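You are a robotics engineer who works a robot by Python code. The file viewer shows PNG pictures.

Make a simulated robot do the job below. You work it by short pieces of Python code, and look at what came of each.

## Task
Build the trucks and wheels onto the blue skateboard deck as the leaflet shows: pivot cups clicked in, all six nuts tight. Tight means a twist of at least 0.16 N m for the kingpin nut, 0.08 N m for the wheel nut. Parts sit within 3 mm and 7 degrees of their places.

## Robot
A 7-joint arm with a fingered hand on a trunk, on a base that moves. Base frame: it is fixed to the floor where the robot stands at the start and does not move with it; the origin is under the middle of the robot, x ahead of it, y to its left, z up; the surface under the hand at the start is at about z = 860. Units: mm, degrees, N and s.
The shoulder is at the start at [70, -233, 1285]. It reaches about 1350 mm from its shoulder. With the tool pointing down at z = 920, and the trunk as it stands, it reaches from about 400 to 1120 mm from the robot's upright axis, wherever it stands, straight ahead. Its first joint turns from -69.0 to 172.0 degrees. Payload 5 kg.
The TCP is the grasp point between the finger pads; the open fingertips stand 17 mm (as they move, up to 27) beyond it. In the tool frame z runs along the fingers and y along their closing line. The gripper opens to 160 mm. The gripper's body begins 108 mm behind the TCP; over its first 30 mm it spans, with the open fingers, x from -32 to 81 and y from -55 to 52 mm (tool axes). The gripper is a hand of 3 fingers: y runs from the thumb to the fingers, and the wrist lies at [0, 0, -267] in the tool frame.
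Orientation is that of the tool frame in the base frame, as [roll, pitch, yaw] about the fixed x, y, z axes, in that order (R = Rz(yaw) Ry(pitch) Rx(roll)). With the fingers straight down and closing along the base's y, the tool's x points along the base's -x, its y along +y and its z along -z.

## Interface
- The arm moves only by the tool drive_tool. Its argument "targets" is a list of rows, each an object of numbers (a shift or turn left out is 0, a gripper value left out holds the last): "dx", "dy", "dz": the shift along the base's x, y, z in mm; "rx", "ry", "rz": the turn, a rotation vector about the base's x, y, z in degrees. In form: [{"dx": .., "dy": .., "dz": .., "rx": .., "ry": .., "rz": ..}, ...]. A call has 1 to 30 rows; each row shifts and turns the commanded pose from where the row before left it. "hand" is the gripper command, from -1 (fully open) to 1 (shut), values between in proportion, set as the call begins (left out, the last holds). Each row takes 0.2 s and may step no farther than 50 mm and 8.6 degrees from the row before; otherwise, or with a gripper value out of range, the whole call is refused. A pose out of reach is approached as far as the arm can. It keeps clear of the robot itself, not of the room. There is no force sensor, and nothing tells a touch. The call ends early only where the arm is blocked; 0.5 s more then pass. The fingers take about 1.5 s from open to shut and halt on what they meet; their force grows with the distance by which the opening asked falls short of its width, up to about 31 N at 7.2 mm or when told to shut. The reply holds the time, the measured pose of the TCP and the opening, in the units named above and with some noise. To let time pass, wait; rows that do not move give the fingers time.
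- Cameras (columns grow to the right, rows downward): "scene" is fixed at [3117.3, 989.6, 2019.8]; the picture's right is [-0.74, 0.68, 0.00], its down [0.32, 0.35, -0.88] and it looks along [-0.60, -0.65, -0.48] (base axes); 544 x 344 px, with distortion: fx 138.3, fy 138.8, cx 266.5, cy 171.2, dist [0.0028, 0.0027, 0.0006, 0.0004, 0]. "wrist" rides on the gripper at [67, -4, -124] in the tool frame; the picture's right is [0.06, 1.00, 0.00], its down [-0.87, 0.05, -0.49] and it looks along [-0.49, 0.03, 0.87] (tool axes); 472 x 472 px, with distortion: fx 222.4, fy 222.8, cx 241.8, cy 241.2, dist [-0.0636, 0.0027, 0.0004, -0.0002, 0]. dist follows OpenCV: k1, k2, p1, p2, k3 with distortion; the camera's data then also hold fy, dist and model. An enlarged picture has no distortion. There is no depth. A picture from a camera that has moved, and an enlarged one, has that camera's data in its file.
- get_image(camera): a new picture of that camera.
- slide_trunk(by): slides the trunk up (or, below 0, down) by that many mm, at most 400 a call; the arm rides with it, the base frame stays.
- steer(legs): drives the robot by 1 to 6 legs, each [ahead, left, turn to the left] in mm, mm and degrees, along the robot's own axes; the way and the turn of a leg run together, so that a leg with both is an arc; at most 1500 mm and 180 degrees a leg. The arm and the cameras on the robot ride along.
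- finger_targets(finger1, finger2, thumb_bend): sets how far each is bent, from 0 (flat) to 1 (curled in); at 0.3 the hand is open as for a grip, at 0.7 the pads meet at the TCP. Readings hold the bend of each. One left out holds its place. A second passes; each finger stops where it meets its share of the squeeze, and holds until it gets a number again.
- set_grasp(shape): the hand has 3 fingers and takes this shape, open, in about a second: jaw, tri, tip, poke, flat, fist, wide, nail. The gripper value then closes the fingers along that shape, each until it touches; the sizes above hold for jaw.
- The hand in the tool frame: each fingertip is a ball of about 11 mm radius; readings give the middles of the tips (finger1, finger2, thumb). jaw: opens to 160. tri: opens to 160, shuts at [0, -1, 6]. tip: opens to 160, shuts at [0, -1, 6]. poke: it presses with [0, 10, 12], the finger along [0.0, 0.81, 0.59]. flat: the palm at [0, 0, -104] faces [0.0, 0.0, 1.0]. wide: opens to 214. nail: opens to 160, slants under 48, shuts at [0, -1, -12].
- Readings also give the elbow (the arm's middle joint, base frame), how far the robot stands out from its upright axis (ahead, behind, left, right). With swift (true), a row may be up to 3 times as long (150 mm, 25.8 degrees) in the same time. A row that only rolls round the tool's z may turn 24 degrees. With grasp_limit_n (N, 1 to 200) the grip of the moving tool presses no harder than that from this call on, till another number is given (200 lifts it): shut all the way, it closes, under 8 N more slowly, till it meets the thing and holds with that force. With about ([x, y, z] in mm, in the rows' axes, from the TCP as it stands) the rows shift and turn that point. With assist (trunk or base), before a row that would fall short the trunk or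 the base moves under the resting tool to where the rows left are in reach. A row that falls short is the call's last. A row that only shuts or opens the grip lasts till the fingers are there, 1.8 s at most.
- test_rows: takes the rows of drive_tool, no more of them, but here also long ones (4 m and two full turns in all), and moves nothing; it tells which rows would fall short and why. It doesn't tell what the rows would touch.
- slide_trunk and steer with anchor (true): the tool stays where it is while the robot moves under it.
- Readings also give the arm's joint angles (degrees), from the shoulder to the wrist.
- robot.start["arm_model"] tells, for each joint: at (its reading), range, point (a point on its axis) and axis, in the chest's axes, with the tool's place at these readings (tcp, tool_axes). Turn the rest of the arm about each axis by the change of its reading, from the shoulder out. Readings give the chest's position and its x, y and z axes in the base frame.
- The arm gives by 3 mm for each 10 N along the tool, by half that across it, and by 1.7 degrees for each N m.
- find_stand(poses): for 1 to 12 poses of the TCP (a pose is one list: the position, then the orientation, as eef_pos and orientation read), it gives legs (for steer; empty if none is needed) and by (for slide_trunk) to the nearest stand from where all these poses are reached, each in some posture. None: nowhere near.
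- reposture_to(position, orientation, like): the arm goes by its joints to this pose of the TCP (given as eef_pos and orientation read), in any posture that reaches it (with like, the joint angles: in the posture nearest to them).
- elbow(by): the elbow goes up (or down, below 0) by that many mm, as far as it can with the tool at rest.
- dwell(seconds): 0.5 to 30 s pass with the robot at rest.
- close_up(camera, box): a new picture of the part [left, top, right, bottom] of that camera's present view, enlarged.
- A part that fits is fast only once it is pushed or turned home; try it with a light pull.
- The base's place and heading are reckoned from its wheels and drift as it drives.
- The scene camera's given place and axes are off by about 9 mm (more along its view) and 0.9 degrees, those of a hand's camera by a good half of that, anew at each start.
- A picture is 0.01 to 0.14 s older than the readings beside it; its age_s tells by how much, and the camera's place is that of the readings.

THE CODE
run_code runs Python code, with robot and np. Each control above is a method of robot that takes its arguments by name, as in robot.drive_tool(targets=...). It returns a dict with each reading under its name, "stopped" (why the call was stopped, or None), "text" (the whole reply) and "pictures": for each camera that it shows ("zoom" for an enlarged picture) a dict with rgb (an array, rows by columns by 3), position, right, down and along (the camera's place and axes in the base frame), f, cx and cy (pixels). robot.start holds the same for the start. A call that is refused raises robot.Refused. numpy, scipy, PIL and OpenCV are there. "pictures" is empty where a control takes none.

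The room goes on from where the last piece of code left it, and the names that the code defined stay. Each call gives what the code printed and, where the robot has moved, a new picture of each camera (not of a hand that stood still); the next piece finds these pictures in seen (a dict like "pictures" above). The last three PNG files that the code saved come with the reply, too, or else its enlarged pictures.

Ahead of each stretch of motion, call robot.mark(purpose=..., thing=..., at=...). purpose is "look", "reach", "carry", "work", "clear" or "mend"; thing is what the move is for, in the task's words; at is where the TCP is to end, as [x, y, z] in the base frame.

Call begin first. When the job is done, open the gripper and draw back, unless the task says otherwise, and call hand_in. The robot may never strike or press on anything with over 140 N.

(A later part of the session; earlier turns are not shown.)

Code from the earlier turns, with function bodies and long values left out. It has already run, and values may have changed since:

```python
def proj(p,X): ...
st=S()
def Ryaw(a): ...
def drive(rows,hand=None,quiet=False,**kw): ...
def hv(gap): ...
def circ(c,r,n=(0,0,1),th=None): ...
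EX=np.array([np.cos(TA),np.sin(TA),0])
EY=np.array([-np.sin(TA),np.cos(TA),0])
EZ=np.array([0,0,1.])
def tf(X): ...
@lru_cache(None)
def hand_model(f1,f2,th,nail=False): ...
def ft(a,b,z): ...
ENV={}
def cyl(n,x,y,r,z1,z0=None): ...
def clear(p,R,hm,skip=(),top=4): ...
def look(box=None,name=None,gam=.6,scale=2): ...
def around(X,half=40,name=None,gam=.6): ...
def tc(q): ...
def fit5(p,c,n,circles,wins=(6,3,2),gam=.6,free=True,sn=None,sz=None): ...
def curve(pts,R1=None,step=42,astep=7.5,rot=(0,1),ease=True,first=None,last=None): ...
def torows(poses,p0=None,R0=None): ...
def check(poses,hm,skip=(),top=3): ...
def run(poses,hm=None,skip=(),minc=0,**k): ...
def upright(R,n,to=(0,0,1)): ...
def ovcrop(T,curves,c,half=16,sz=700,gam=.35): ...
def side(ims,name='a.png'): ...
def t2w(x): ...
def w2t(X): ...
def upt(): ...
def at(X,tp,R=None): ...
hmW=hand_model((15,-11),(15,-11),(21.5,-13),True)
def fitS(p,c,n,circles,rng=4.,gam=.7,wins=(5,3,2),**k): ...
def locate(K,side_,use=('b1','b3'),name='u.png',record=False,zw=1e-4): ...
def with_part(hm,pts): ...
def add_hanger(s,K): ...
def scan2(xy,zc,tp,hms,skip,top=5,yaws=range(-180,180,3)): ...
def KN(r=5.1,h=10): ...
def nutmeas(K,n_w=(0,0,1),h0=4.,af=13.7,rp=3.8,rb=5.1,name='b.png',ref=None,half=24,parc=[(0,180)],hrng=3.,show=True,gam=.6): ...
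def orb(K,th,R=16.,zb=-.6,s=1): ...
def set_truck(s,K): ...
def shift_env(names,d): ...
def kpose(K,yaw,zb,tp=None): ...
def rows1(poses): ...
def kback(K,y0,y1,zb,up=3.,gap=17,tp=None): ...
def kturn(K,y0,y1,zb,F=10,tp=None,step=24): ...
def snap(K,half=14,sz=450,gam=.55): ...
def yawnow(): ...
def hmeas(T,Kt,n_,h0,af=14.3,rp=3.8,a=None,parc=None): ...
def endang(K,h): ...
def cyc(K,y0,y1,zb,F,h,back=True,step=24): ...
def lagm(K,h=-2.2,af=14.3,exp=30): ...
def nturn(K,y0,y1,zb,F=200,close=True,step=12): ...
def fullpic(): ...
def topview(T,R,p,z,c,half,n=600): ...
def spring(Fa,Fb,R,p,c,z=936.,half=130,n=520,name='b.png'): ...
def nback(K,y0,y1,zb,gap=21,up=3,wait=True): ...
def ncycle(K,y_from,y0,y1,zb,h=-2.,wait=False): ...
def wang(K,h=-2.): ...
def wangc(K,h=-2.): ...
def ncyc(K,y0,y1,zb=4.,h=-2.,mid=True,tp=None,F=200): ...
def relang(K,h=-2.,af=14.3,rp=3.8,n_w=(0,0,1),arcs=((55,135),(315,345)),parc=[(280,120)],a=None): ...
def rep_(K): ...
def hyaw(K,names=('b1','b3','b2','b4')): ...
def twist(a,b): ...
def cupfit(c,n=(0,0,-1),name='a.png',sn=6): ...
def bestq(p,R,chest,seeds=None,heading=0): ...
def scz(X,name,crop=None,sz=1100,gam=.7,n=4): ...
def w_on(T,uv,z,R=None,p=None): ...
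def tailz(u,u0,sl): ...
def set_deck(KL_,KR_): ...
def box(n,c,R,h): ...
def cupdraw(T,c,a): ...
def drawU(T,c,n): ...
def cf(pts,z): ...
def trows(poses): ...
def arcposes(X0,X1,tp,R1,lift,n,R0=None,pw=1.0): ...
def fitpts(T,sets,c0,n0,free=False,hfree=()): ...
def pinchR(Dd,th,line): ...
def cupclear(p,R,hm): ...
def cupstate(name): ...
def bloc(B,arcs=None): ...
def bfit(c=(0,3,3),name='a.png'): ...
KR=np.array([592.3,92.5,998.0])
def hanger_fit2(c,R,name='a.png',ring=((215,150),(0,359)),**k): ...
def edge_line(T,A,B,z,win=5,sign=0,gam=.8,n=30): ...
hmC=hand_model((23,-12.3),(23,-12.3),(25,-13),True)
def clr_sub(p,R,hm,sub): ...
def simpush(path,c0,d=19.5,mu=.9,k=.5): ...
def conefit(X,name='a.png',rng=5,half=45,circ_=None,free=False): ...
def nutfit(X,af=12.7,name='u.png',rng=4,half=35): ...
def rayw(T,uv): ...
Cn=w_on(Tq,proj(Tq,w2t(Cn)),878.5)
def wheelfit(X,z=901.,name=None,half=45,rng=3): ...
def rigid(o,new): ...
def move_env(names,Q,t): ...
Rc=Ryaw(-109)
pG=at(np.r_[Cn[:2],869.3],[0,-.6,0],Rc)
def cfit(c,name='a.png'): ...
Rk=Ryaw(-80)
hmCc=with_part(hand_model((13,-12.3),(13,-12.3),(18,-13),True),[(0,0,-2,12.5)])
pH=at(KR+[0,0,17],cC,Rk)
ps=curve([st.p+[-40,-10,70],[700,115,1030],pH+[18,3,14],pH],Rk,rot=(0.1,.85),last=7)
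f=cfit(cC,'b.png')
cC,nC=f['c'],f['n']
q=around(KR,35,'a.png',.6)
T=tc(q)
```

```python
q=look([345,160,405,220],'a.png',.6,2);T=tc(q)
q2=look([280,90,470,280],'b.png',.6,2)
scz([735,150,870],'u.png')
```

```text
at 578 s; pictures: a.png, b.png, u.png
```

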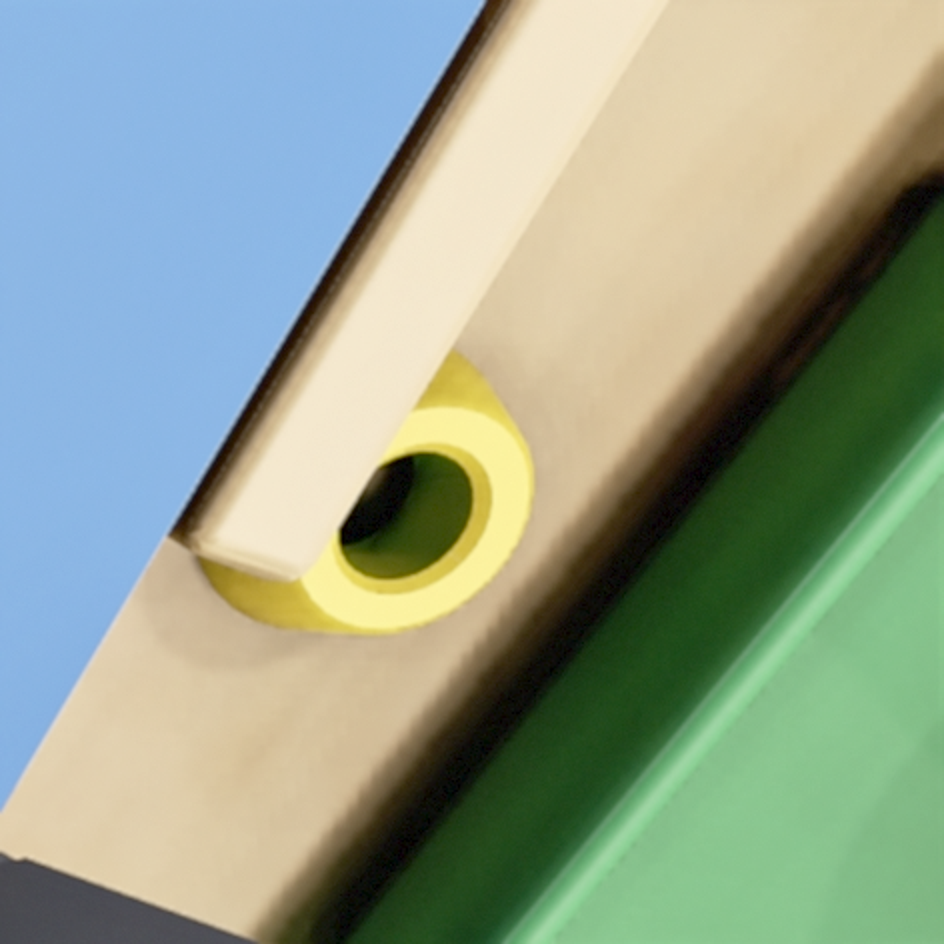

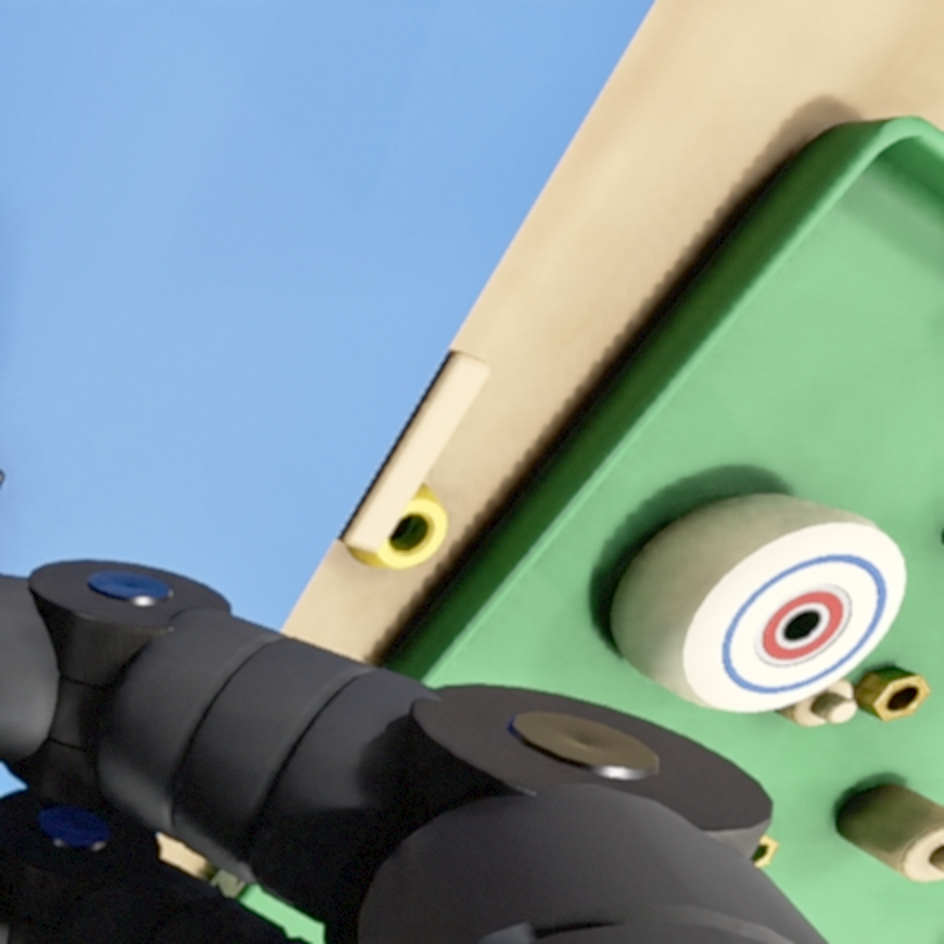

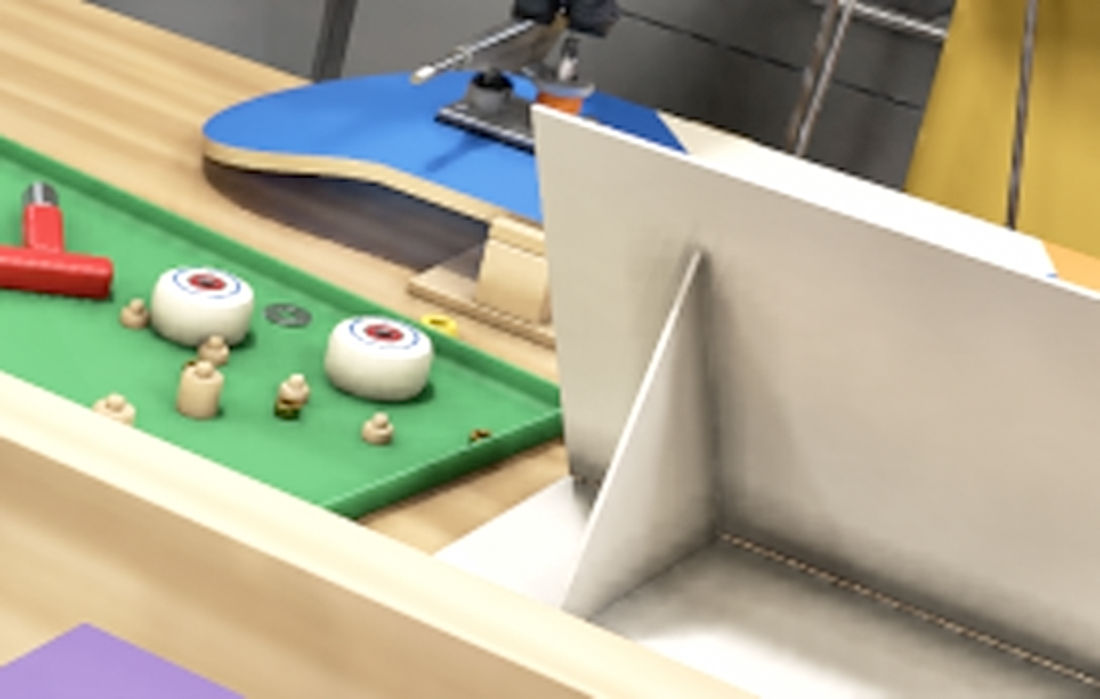

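```python
W=w_on(T,(412/2,520/2),870.);print(W,tf(W))
f=fitS(T,w2t(W),upt(),[(6.05,0,[(270,150)],0),(9.0,0,[(280,140)],0)],rng=2,free=False);print(t2w(f['c']),tf(t2w(f['c'])),f['res'])
side([ovcrop(T,f['curves'],f['c'],24,700,.7)])
T2=tc(q2)
for z in(930,936,942): print(z,[np.round(tf(w_on(T2,np.array(uv)/2,z))[:2],1).tolist() for uv in((490,365),(375,552),(452,350),(343,540),(655,0),(283,630))])
for z in(860,865): print('tray foot',z,[np.round(tf(w_on(T2,np.array(uv)/2,z))[:2],1).tolist() for uv in((390,663),(600,410),(810,150))])
print('tray rim',[np.round(tf(w_on(T2,np.array(uv)/2,883))[:2],1).tolist() for uv in((425,680),(650,405),(875,150))])
```

```text
[746.39 114.08 870.  ] [733.6 178.7 870. ]
[743.35 114.74 874.47] [730.52 179.1  874.47] 0.19777568149788055
930 [[688.1, 215.7], [688.7, 177.8], [679.7, 215.5], [681.1, 177.8], [678.1, 269.9], [680.2, 156.7]]
936 [[684.2, 215.1], [684.9, 178.5], [676.1, 215.0], [677.4, 178.5], [674.5, 267.7], [676.5, 158.0]]
942 [[680.3, 214.6], [681.0, 179.1], [672.5, 214.5], [673.8, 179.1], [670.9, 265.5], [672.9, 159.3]]
tray foot 860 [[758.2, 142.6], [767.3, 222.0], [773.4, 285.1]]
tray foot 865 [[754.5, 143.7], [763.5, 221.6], [769.4, 283.4]]
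tray rim [[753.2, 146.4], [760.0, 224.8], [768.0, 282.0]]
at 578 s; pictures: a.png
```

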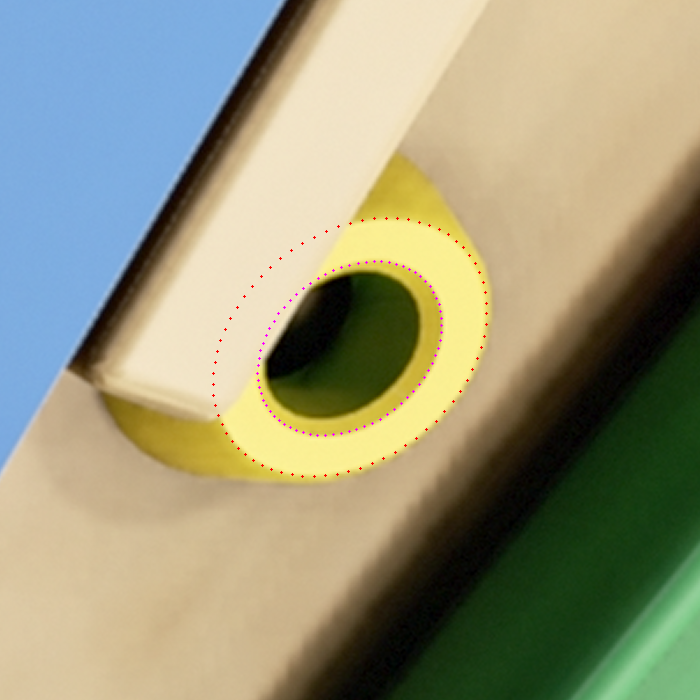

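```python
Rb=np.c_[EX,EY,EZ]
ENV['brack']=('box',ft(681,196.5,900),Rb,np.array([6,20,40.]))
ENV['bench']=(ENV['bench'][0],np.array([805,280.9,829.]),ENV['bench'][2],ENV['bench'][3])
R0_=Ryaw(-2);pH=ft(727,179,903)
hm28=hand_model((25,-12.3),(25,-12.3),(26.5,-13),True)
robot.mark(purpose='mend',thing='yellow cone bushing',at=[float(x) for x in ft(730,179,861)])
ps=curve([st.p+[18,12,18],ft(690,178,1022),ft(727,179,965),pH],R0_,rot=(0.05,.62),last=9)
print(check(ps,hm28,top=5))
```

```text
[(11.7, 'brack', 'f12', 13), (11.8, 'deck', 'f11', 14), (18.0, 'hbodyR', 'f22', 0), (19.4, 'kingR', 'th2', 0), (20.0, 'hmidR', 'f22', 0)]
at 578 s; pictures: none, as the robot has not moved
```

```python
run(ps,hm28,minc=8,hand=hv(28),grasp_limit_n=30);print(st.last['fingertips'])
q=look([130,110,350,330],'b.png',.6,2);T2=tc(q)
Cn=conefit(ft(732.5,178.8,872),'a.png',half=32)
```

```text
clear [(11.7, 'brack', 'f12', 13), (11.8, 'deck', 'f11', 14), (18.0, 'hbodyR', 'f22', 0)] 15
t 581.8 cmd [739.83 114.96 903.  ] meas-cmd [ 0.9  -1.41  0.16] rot [ 0.43  0.21 -0.46] gap 25.6 q [100, 28, -124, 102, -59, 3, 75] 
[[15.0, 24.1, -10.0], [-15.1, 24.0, -10.8], [-0.1, -26.0, -13.1]]
cone [743.59 112.44 876.48] [730.96 176.82 876.48] 0.33
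at 582 s; pictures: scene, wrist, b.png, a.png
```

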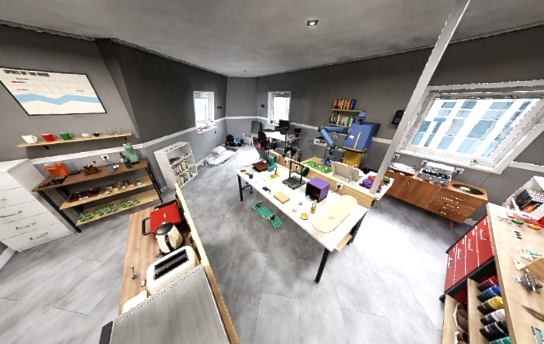

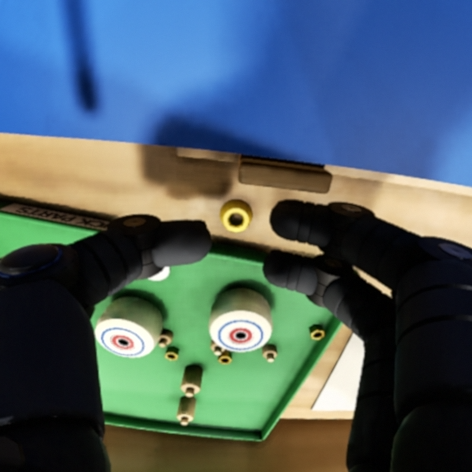

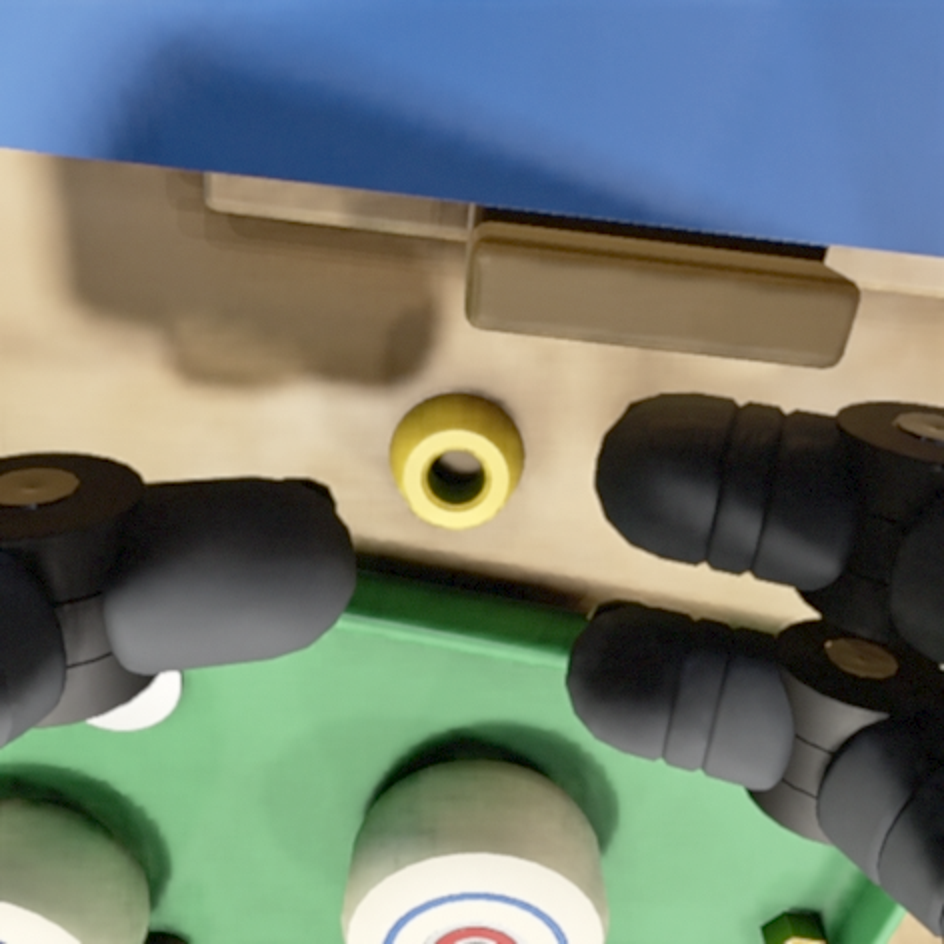

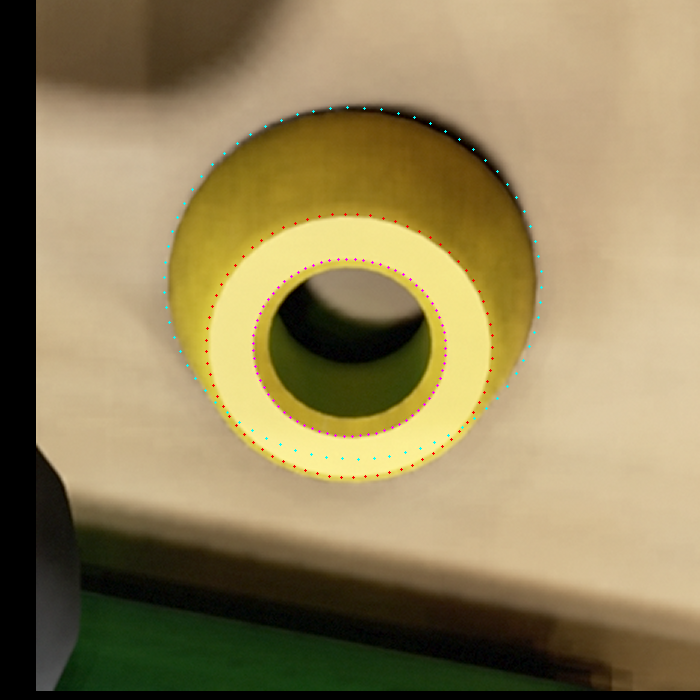

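```python
q=around(Cn,32);T=tc(q)
for z0 in(870,876):
    f=fitS(T,w2t(w_on(T,proj(T,w2t(Cn)),z0)),upt(),[(6.05,0,None,0),(9.0,0,None,0)],rng=2,free=False);print(t2w(f['c']),f['res'])
o2=t2w(T['position']);d2=t2w(f['c'])-o2;d2/=np.linalg.norm(d2)
pp,RR,_=st.log[-2];o1=pp+RR.apply(T['position']);d1=np.array([743.35,114.74,874.47])-o1;d1/=np.linalg.norm(d1)
s=np.linalg.lstsq(np.c_[d1,-d2],o2-o1,rcond=None)[0];print(o1+d1*s[0],o2+d2*s[1],np.degrees(np.arccos(d1@d2)))
for z in(860,865): print('tray foot',z,[np.round(tf(w_on(T2,np.array(uv)/2,z))[:2],1).tolist() for uv in((360,568),(590,615))])
print('tray rim outer',[np.round(tf(w_on(T2,np.array(uv)/2,883))[:2],1).tolist() for uv in((348,612),(572,660))],'inner',[np.round(tf(w_on(T2,np.array(uv)/2,883))[:2],1).tolist() for uv in((340,625),(568,672))])
print('cradle base',[np.round(tf(w_on(T2,np.array(uv)/2,872))[:2],1).tolist() for uv in((210,210),(465,240),(940,295))])
print('bracket',[np.round(tf(w_on(T2,np.array(uv)/2,938))[:2],1).tolist() for uv in((470,325),(838,365))])
for i,(p,R,r) in enumerate(st.log):
    if 345<r['clock']<452 and p[2]<890: print(i,r['clock'],np.round(p,1),np.round(R.as_euler('xyz',degrees=True)).astype(int),r['fingertips'])
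```

```text
[744.5  112.36 874.36] 0.5730787655250302
[744.51 112.36 874.34] 0.595812213366949
[749.15 113.54 865.72] [748.43 112.23 865.42] 11.340595955150997
tray foot 860 [[759.5, 160.4], [764.7, 207.8]]
tray foot 865 [[756.7, 160.8], [761.7, 206.7]]
tray rim outer [[755.4, 160.7], [760.6, 201.3]] inner [[758.3, 159.4], [763.3, 201.0]]
cradle base [[693.4, 135.2], [693.0, 173.9], [692.1, 249.2]]
bracket [[689.0, 174.9], [688.5, 208.3]]
188 397.1 [867.3 161.8 887.4] [180   0 139] [[15.0, 25.2, 5.5], [-14.6, 25.2, 6.3], [0.1, -26.4, 4.2]]
189 398.8 [867.3 161.8 887.4] [180   0 139] [[16.1, 13.6, 4.7], [-14.7, 11.7, 4.9], [-0.8, -13.7, 3.2]]
200 421.6 [ 691.5 -109.9  884.5] [180   0 -30] [[14.6, 18.0, 6.0], [-14.9, 17.8, 6.9], [-0.1, -19.2, 4.8]]
201 422.7 [ 691.5 -109.9  883.3] [180   0 -30] [[14.9, 16.1, 6.1], [-14.7, 13.5, 7.3], [0.5, -15.3, 4.4]]
202 424.2 [ 653.3 -153.1  883.6] [180   0 -30] [[14.9, 16.1, 6.1], [-14.7, 13.5, 7.3], [0.5, -15.3, 4.4]]
203 427.0 [ 644.  -169.6  883.6] [180   0 -30] [[15.2, 37.0, 6.1], [-14.9, 35.2, 6.3], [0.2, -38.1, 5.2]]
206 433.2 [ 655.6 -174.6  884.6] [ 145   49 -162] [[14.7, 19.1, 6.0], [-14.6, 19.3, 6.0], [-0.5, -19.9, 3.3]]
207 434.3 [ 655.6 -174.6  883.2] [ 145   49 -162] [[14.6, 15.0, 6.1], [-14.7, 13.3, 4.5], [0.1, -16.1, 3.8]]
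208 436.8 [ 628.7 -194.6  889.2] [-173  -19 -149] [[14.6, 15.0, 6.1], [-14.7, 13.3, 4.5], [0.6, -15.5, 4.5]]
209 437.5 [ 628.7 -194.6  887.2] [-173  -19 -149] [[14.6, 15.0, 6.1], [-14.7, 13.3, 4.5], [0.6, -15.5, 4.5]]
210 439.2 [ 628.7 -194.6  887.2] [-173  -19 -149] [[15.1, 26.3, 5.9], [-14.0, 24.8, 5.9], [0.4, -28.2, 5.4]]
211 441.8 [ 619.1 -203.5  887.4] [ 150   51 -152] [[15.1, 26.3, 5.9], [-15.3, 27.3, 6.2], [0.4, -28.2, 5.4]]
212 442.9 [ 619.2 -203.3  883.2] [ 150   51 -152] [[15.3, 19.9, 5.4], [-14.8, 18.9, 4.9], [-0.2, -19.6, 3.9]]
213 444.2 [ 619.2 -203.3  881.7] [ 150   51 -152] [[14.9, 19.1, 6.2], [-15.1, 18.2, 6.3], [0.4, -18.0, 4.3]]
214 446.8 [ 626.5 -207.1  883.5] [ 180   -5 -139] [[14.9, 19.1, 6.2], [-14.8, 17.7, 6.3], [0.4, -18.0, 4.3]]
at 582 s; pictures: 2158_zoom.png
```

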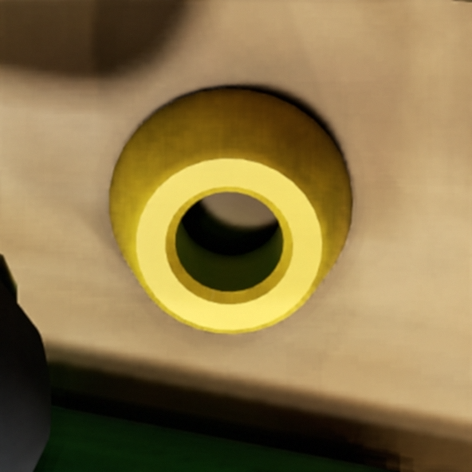

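```python
Cn=np.array([744.5,112.4,874.3])
ENV['brack']=('box',ft(682,192,900),Rb,np.array([7,18,39.]));box('cradle',ft(640,330,866),Rb,[53.5,195,7])
pG=at(np.r_[Cn[:2],862.3],[0.3,0,0],R0_)
robot.mark(purpose='mend',thing='yellow cone bushing',at=[float(x) for x in pG])
run([(pG+[-2,1,28],R0_),(pG+[-1,0,14],R0_),(pG+[0,0,5],R0_),(pG,R0_)],hm28,['floor','bench'],minc=.5);print(st.last['fingertips'])
q=around(Cn,40);T=tc(q)
f=fitS(T,w2t(Cn),upt(),[(6.05,0,None,0),(9.0,0,None,0)],rng=2,free=False);print(f['c'],t2w(f['c']),f['res']);side([ovcrop(T,f['curves'],f['c'],24,800,.6)])
```

```text
clear [(3.4, 'wallN', 'f22', 2), (11.2, 'brack', 'f12', 0), (11.3, 'cradle', 'f12', 3)] 4
t 582.9 cmd [744.8  112.39 862.3 ] meas-cmd [ 0.39 -2.09 -0.16] rot [ 0.47  0.23 -0.49] gap 25.6 q [97, 27, -125, 99, -57, 1, 73] 
[[15.0, 24.1, -10.0], [-15.1, 24.0, -10.8], [-0.1, -26.0, -13.1]]
[  1.81   1.09 -10.89] [743.03 113.54 873.19] 0.6321087423612508
at 583 s; pictures: scene, wrist, a.png
```

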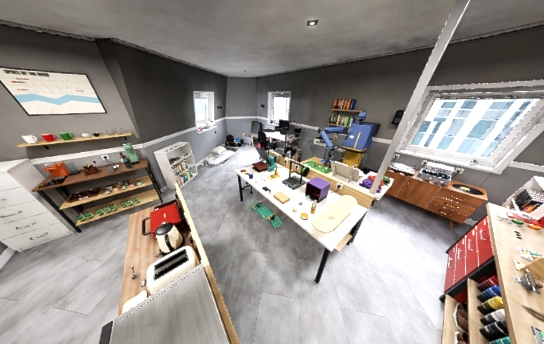

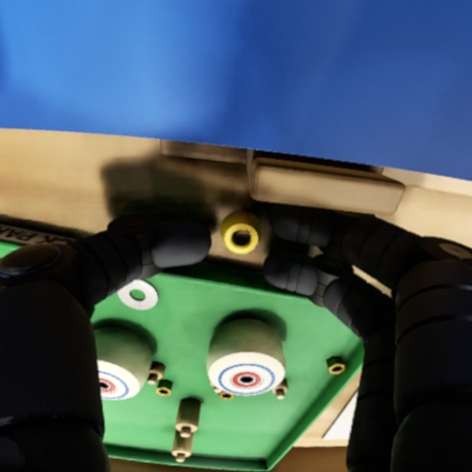

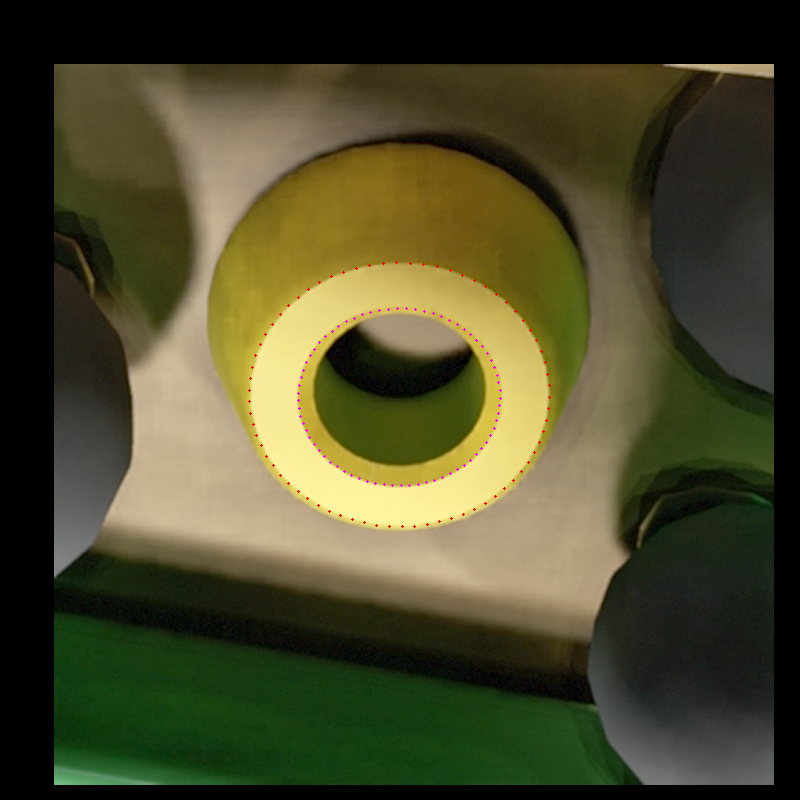

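```python
pG=pG+R0_.apply([1.2,.8,0])+[0,0,-2.2]
drive(torows([(pG,R0_)]),quiet=True)
drive([dict(dz=0)],hand=1,grasp_limit_n=2,quiet=True);print(st.last['clock'],st.last['fingertips'])
f=cfit([1,0,-11.5],'b.png')
run([(pG+[0,0,z],R0_) for z in(4,11,20)]);print(st.last['fingertips'])
f=cfit(f['c'],'a.png')
```

```text
584.8 [[15.3, 16.3, -12.0], [-15.2, 13.6, -12.2], [-0.2, -19.3, -13.5]]
cone in tool [  2.2    0.38 -14.65] [-0.01  0.01 -1.  ] 0.24
t 585.8 cmd [743.63 113.23 880.1 ] meas-cmd [ 0.45 -0.1   0.14] rot [ 0.49  0.15 -0.51] gap 10.5 q [98, 28, -124, 100, -58, 1, 74] 
[[15.3, 16.3, -12.0], [-15.2, 13.6, -12.2], [-0.2, -19.3, -13.5]]
cone in tool [  2.3    1.44 -14.18] [-0.01  0.08 -1.  ] 0.25
at 586 s; pictures: scene, wrist, b.png, a.png
```

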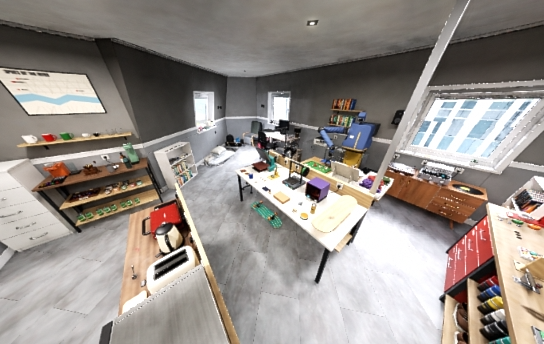

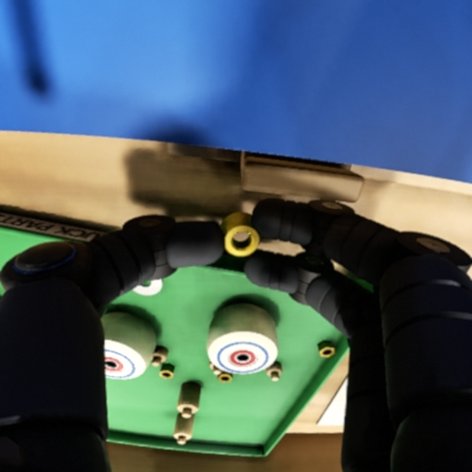

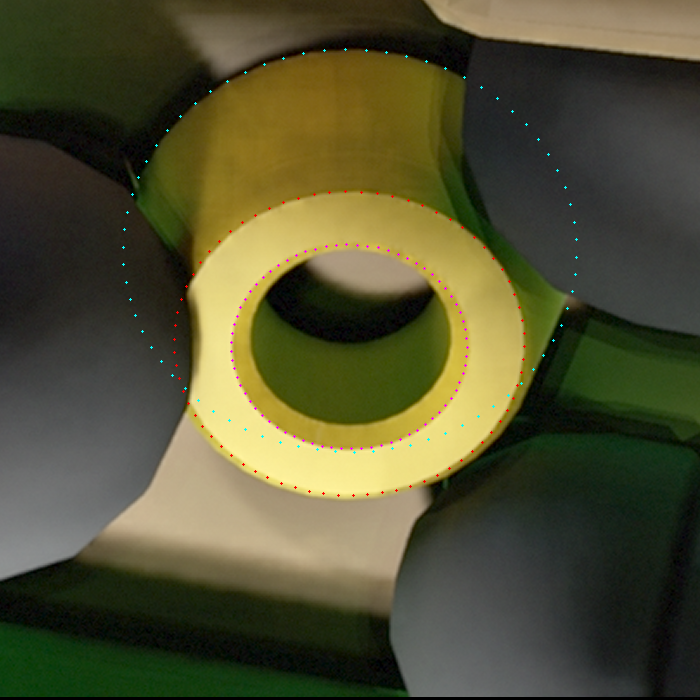

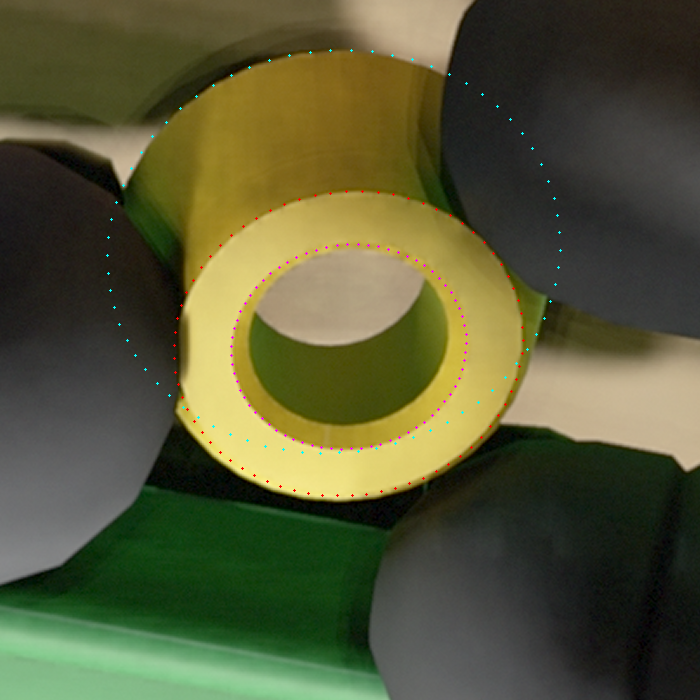

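```python
cC,nC=f['c'],f['n'];KR=np.array([591.2,93.7,997.5])
Rk=upright(Ryaw(-80),nC);pH=at(KR+[0,0,18],cC,Rk)
robot.mark(purpose='carry',thing='yellow cone bushing',at=[float(x) for x in KR+[0,0,-14]])
ps=curve([ft(729,178,940),ft(712,176,1005),ft(650,165,1030),pH+[12,4,12],pH],Rk,rot=(0.3,.93),last=7)
run(ps,hmCc,['kingR','floor','bench'],minc=4);print(st.last['fingertips'])
f=cfit(cC,'b.png');cC,nC=f['c'],f['n']
K_=locate(KR,'R',('b1','b3'),'u.png')
q=around(KR,35,'a.png',.6);T=tc(q);print(proj(T,w2t(KR))*2)
```

```text
clear [(8.3, 'hbodyR', 'f22', 14), (9.5, 'wallN', 'f22', 0), (10.3, 'hmidR', 'f22', 14)] 15
t 589.2 cmd [ 591.32   91.3  1001.27] meas-cmd [-1.64 -0.76  0.34] rot [ 0.26 -0.02 -0.14] gap 10.1 q [104, 39, -116, 129, -69, -7, 168] 
[[14.7, 15.8, -12.3], [-15.2, 13.6, -12.2], [-0.1, -17.8, -13.8]]
cone in tool [  2.4    2.68 -14.35] [-0.02 -0.15 -0.99] 0.57
b1 46 24.8 ; b3 28 26.1 REJECT; kingpin top [592.13  93.02 997.5 ] [0.0]
[441.28 491.98]
at 589 s; pictures: scene, wrist, b.png, u.png, a.png
```

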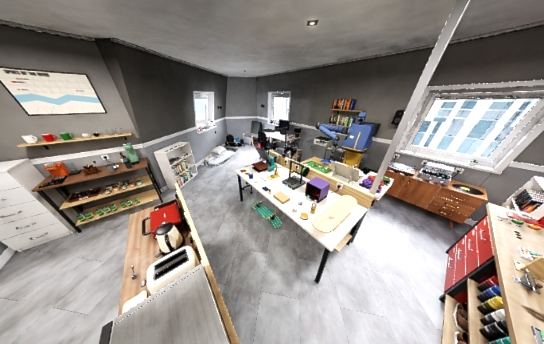

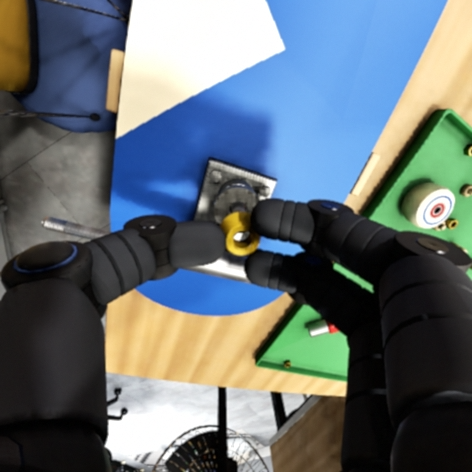

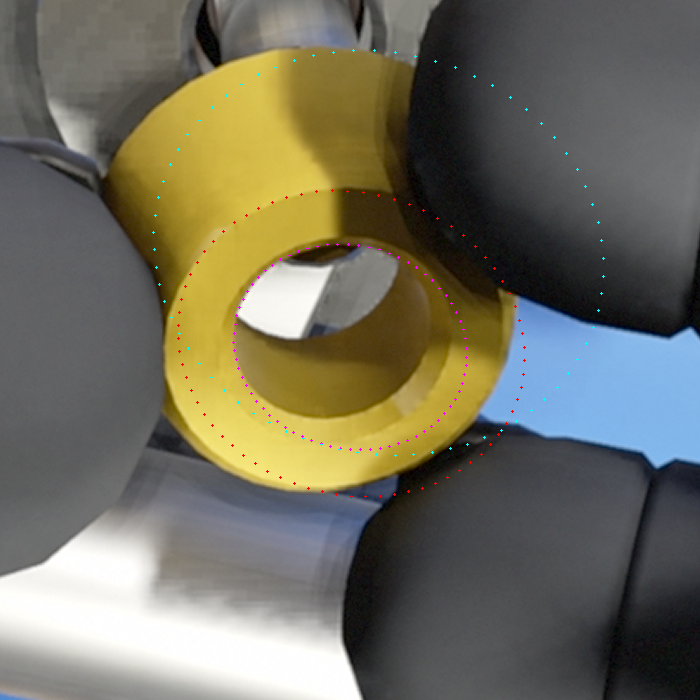

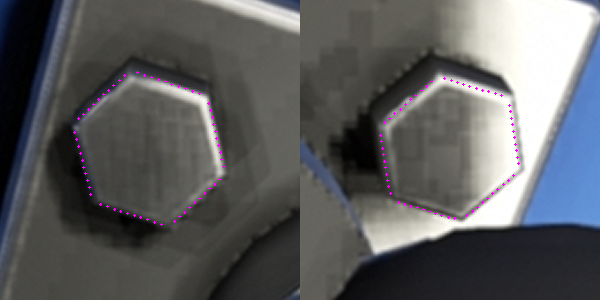

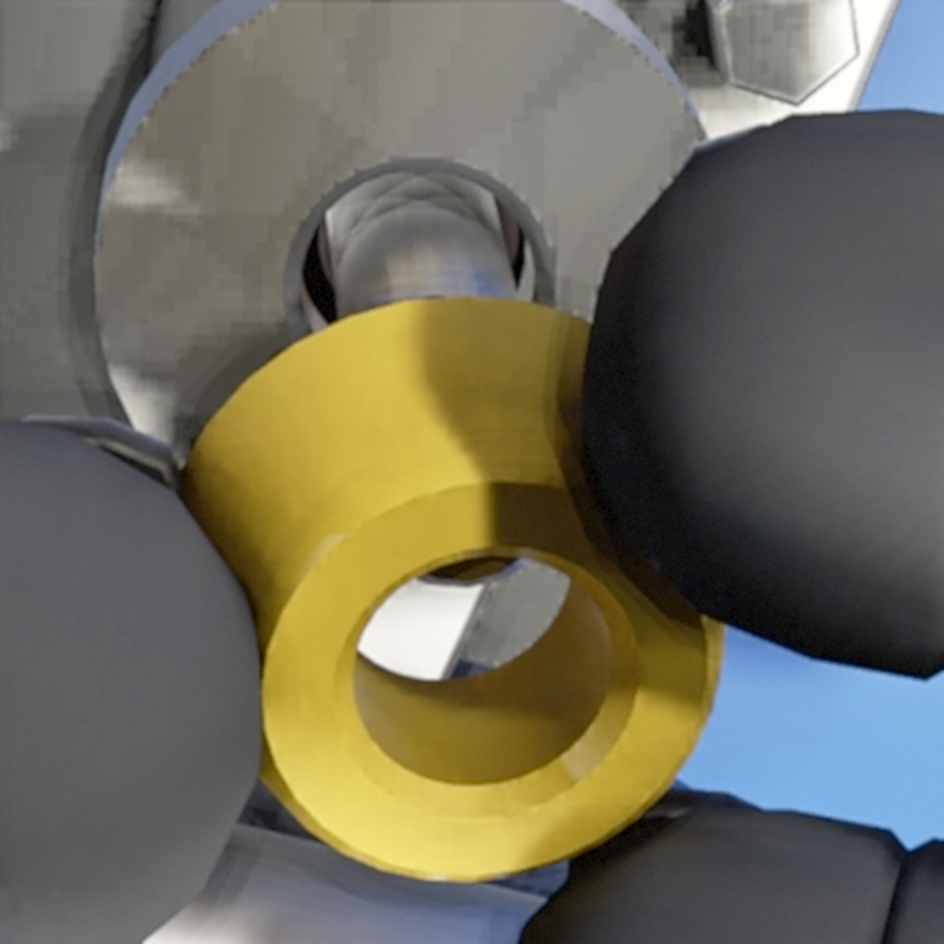

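```python
sets=[(9,0,[(262,690),(290,600),(345,535),(430,495),(520,483),(722,650),(690,760),(600,845),(450,880),(330,845),(275,780)]),(6.05,0,[(345,690),(372,610),(440,562),(520,548),(600,578),(636,660),(605,755),(520,808),(440,812),(370,770)]),(12.5,-9.8,[(185,470),(240,385),(340,318),(450,297),(560,308)]),(5.2,-9.0,[(360,655),(430,681),(500,665),(550,625),(570,585)])]
c_,n_,_,res=fitpts(T,sets,np.array([2.3,1.5,-14.]),np.array([0,.15,-1.]),free=True);print(c_,n_,res,'world',t2w(c_),st.R.apply(n_),'bottom',t2w(c_-9.8*n_))
g=fit5(T,w2t(KR+[0,0,-24]),upt(),[(6.95,0,[(170,10)],0),(16.5,0,[(160,240),(300,330)],0)],wins=(12,6,3,2),free=False,sz=.01);print('ring',t2w(g['c']),g['res'])
pc,_,_,res=fitpts(T,[(4.76,-1,[(425,580),(450,585),(480,584),(505,576),(520,565)]),(4.76,-14,[(338,290),(514,280)])],w2t(KR),upt());print('pin',t2w(pc),res,w_on(T,proj(T,pc),997.5))
side([ovcrop(T,[proj(T,circ(c_+h*n_,r,n_)) for r,h,_ in sets]+g['curves'],w2t(KR),20,900,.6)])
```

```text
[  2.47   2.13 -13.93] [-0.02  0.18 -0.98] 4.030311006153053 world [ 591.87   93.99 1015.31] [0.1  0.   0.99] bottom [ 590.87   93.97 1005.56]
ring [591.64  93.85 973.5 ] 0.2753510084733521
pin [ 589.06  100.42 1011.79] 1.8348547728954754 [591.75  93.93 997.5 ]
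at 589 s; pictures: a.png
```

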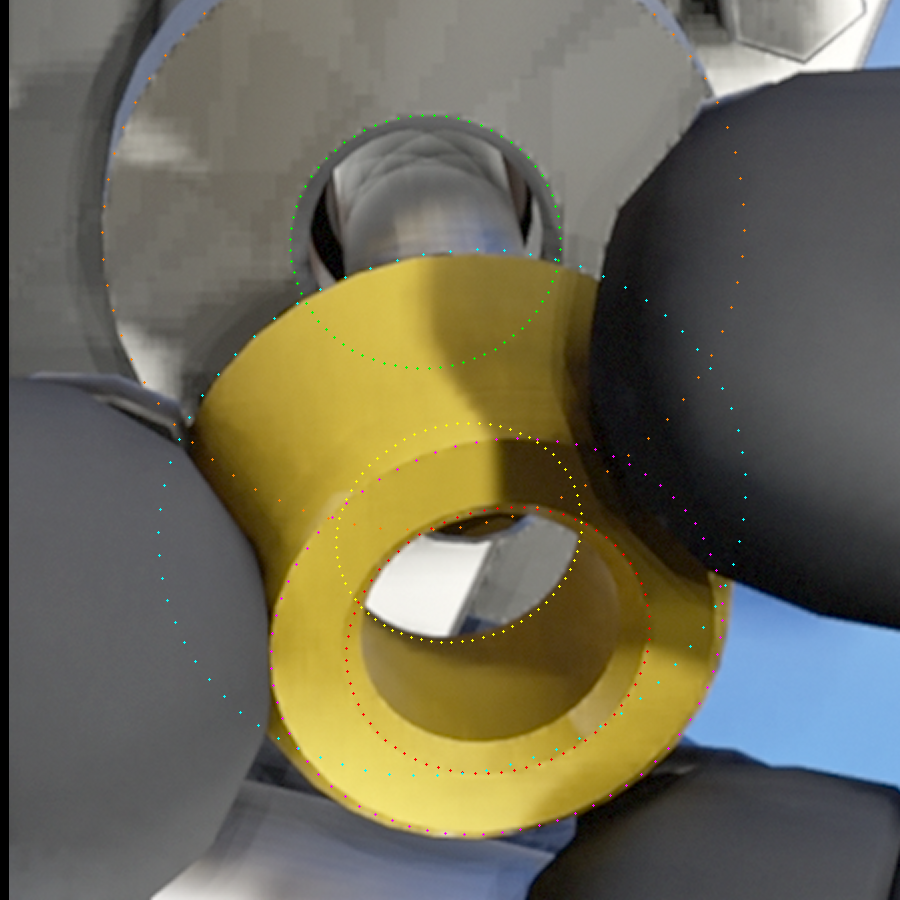

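```python
cC,nC=c_,n_;KR=np.array([591.7,93.9,997.5])
A=add_hanger('R',KR);ENV['hbodyR']=ENV['hbodyR'][:3]+(8.8,);cyl('kingR',*KR[:2],4.8,KR[2],940);print(ENV['kingR'],ENV['hringR']);cyl('stackR',*KR[:2],16.5,973.5,940)
hmCh=hand_model((15.8,-12.3),(13.6,-12.2),(18.5,-13.8),True)
for yaw in(-80,-75,-70):
  Rk=upright(Ryaw(yaw),nC)
  print(yaw,[(z,clear(at(KR+[0,0,z],cC,Rk),Rk,hmCh,['kingR'],1),clear(at(KR+[0,0,z],cC,Rk),Rk,hmC,['kingR'],1)) for z in(4,0,-4)])
```

```text
('cyl', array([591.7,  93.9]), 4.8, 940, np.float64(997.5)) ('cyl', array([591.7,  93.9]), 17, 940, np.float64(973.5))
-80 [(4, [(-0.8, 'hmidR', 'th1')], [(-2.2, 'hmidR', 'th1')]), (0, [(-2.0, 'hmidR', 'th1')], [(-3.5, 'hmidR', 'th1')]), (-4, [(-2.9, 'hmidR', 'th1')], [(-4.3, 'hmidR', 'th1')])]
-75 [(4, [(-4.4, 'hmidR', 'th1')], [(-6.1, 'hmidR', 'th1')]), (0, [(-5.8, 'hmidR', 'th1')], [(-7.8, 'hmidR', 'th1')]), (-4, [(-7.0, 'hmidR', 'th1')], [(-8.8, 'hmidR', 'th1')])]
-70 [(4, [(-7.6, 'hmidR', 'th1')], [(-9.5, 'hmidR', 'th1')]), (0, [(-9.5, 'hmidR', 'th1')], [(-11.8, 'hmidR', 'th1')]), (-4, [(-10.8, 'hmidR', 'th1')], [(-12.9, 'hmidR', 'th1')])]
at 589 s; pictures: none, as the robot has not moved
```

```python
for fr in(1,.6):
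  for yaw in(-80,-83,-86,-89):
    n2=nC*fr+(1-fr)*np.array([0,0,-1.]);n2/=np.linalg.norm(n2)
    Rk=upright(Ryaw(yaw),n2)
    print(fr,yaw,[(z,clear(at(KR+[0,0,z],cC,Rk),Rk,hmCh,['kingR'],1)[0],clear(at(KR+[0,0,z],cC,Rk),Rk,hmC,['kingR'],1)[0]) for z in(5,1)],trows([(at(KR+[0,0,4],cC,Rk),Rk)])[:60])
```

```text
1 -80 [(5, (-0.4, 'hmidR', 'th1'), (-1.8, 'hmidR', 'th1')), (1, (-1.8, 'hmidR', 'th1'), (-3.2, 'hmidR', 'th1'))] every row is in reach
fingertips at the last pose, as now be
1 -83 [(5, (1.1, 'hbodyR', 'f22'), (0.7, 'hmidR', 'th1')), (1, (-0.6, 'hbodyR', 'f22'), (-0.6, 'hmidR', 'th1'))] every row is in reach
fingertips at the last pose, as now be
1 -86 [(5, (0.4, 'hbodyR', 'f22'), (2.6, 'hbodyR', 'f22')), (1, (-1.3, 'hbodyR', 'f22'), (0.7, 'hbodyR', 'f22'))] every row is in reach
fingertips at the last pose, as now be
1 -89 [(5, (-0.2, 'hbodyR', 'f22'), (1.6, 'hbodyR', 'f22')), (1, (-2.0, 'hbodyR', 'f22'), (-0.4, 'hbodyR', 'f22'))] would fall short: row 1 (row 1: joint 5, 7 at its end (1 is 
0.6 -80 [(5, (1.3, 'hbodyR', 'f22'), (0.4, 'hmidR', 'th1')), (1, (-0.6, 'hmidR', 'th1'), (-1.8, 'hmidR', 'th1'))] every row is in reach
fingertips at the last pose, as now be
0.6 -83 [(5, (0.6, 'hbodyR', 'f22'), (2.6, 'hmidR', 'th1')), (1, (-0.9, 'hbodyR', 'f22'), (0.7, 'hmidR', 'th1'))] every row is in reach
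fingertips at the last pose, as now be
0.6 -86 [(5, (-0.1, 'hbodyR', 'f22'), (1.8, 'hbodyR', 'f22')), (1, (-1.6, 'hbodyR', 'f22'), (0.2, 'hbodyR', 'f22'))] every row is in reach
fingertips at the last pose, as now be
0.6 -89 [(5, (-0.7, 'hbodyR', 'f22'), (0.7, 'hbodyR', 'f22')), (1, (-2.3, 'hbodyR', 'f22'), (-1.0, 'hbodyR', 'f22'))] would fall short: row 1 (row 1: joint 5, 7 at its end (1 is
at 589 s; pictures: scene, wrist
```

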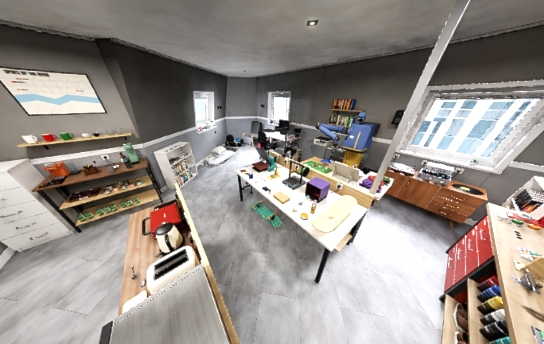

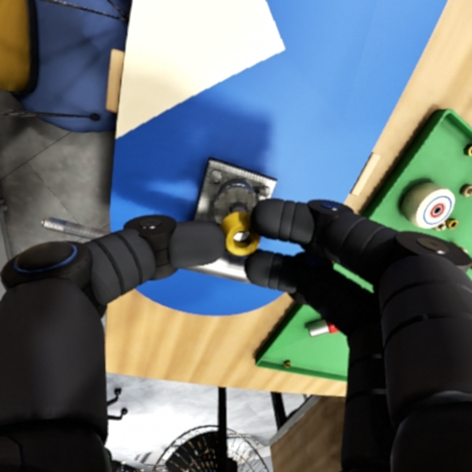

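```python
n2=nC*.8+.2*np.array([0,0,-1.]);n2/=np.linalg.norm(n2);Rk=upright(Ryaw(-82),n2)
cB=cC-9.8*nC
ps=[(at(KR+[0,0,z],cB,Rk),Rk) for z in(5,1.5,-1.5,-4.5,-7)]
run(ps);print(st.last['fingertips'])
im1,_=snap(KR,20,600,.6)
robot.mark(purpose='clear',thing='yellow cone bushing',at=[float(x) for x in st.p+[0,0,25]])
side([im1])
```

```text
t 590.5 cmd [592.34  91.21 986.24] meas-cmd [ 0.27 -0.74  0.75] rot [ 0.24  0.05 -0.16] gap 10.1 q [103, 38, -117, 130, -69, -13, 171] 
[[14.7, 15.8, -12.3], [-15.2, 13.6, -12.2], [-0.3, -17.6, -14.2]]
at 591 s; pictures: scene, wrist, a.png
```

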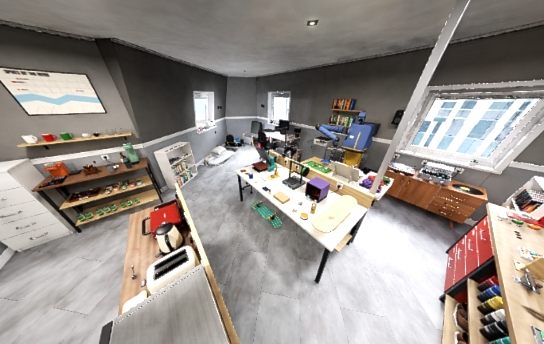

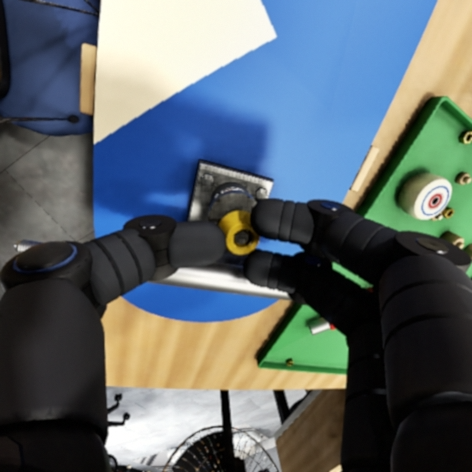

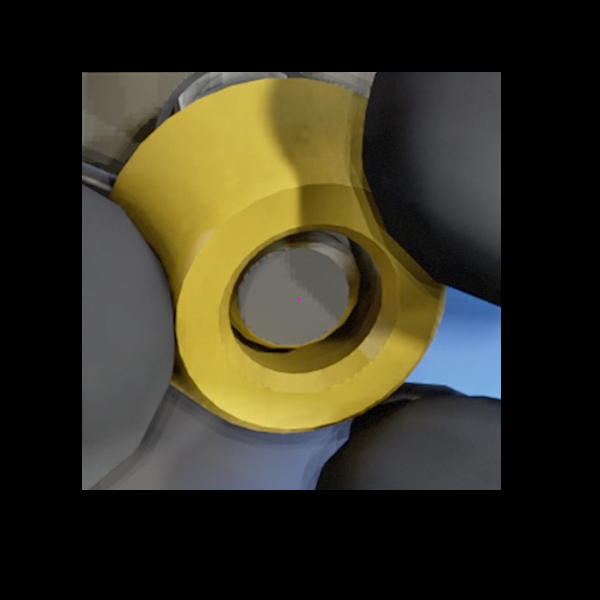

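```python
drive([dict(dz=0)],hand=hv(24),grasp_limit_n=30,quiet=True)
im1,_=snap(KR+[0,0,-10],20,600,.6);side([im1])
WD=np.array([792.4,45.4,869.8])
hm27=hand_model((24.5,-11),(24.5,-11),(26,-13),True)
print(scan2(WD[:2],866.2,np.array([.5,0,0]),[hm27,hmW],[],top=24))
```

```text
[(4.3, 177, 'wheelB', 'th1'), (4.2, -180, 'wheelA', 'f12'), (2.7, -177, 'wheelA', 'f12'), (1.6, 174, 'wheelB', 'th1'), (1.1, -174, 'wheelA', 'f12'), (-1.0, 171, 'wheelB', 'th1'), (-1.1, -171, 'wheelA', 'f11'), (-3.4, 168, 'wheelB', 'th1'), (-3.4, -168, 'wheelA', 'f11'), (-5.5, 165, 'wheelB', 'th1'), (-5.6, -165, 'wheelA', 'f11'), (-6.1, 3, 'wallN', 'f11'), (-6.5, 0, 'wheelB', 'f21'), (-6.8, -30, 'wheelB', 'f21'), (-7.3, 162, 'wheelB', 'th1'), (-7.3, 6, 'wallN', 'f11'), (-7.9, -162, 'wheelA', 'f11'), (-8.4, -3, 'wheelB', 'f21'), (-8.4, -33, 'wheelB', 'f11'), (-8.6, 9, 'wallN', 'f12'), (-8.6, -27, 'wheelB', 'f21'), (-8.8, 159, 'wheelB', 'th1'), (-8.9, -57, 'wallN', 'th2'), (-9.7, 156, 'wheelB', 'th1')]
at 592 s; pictures: scene, wrist, a.png
```

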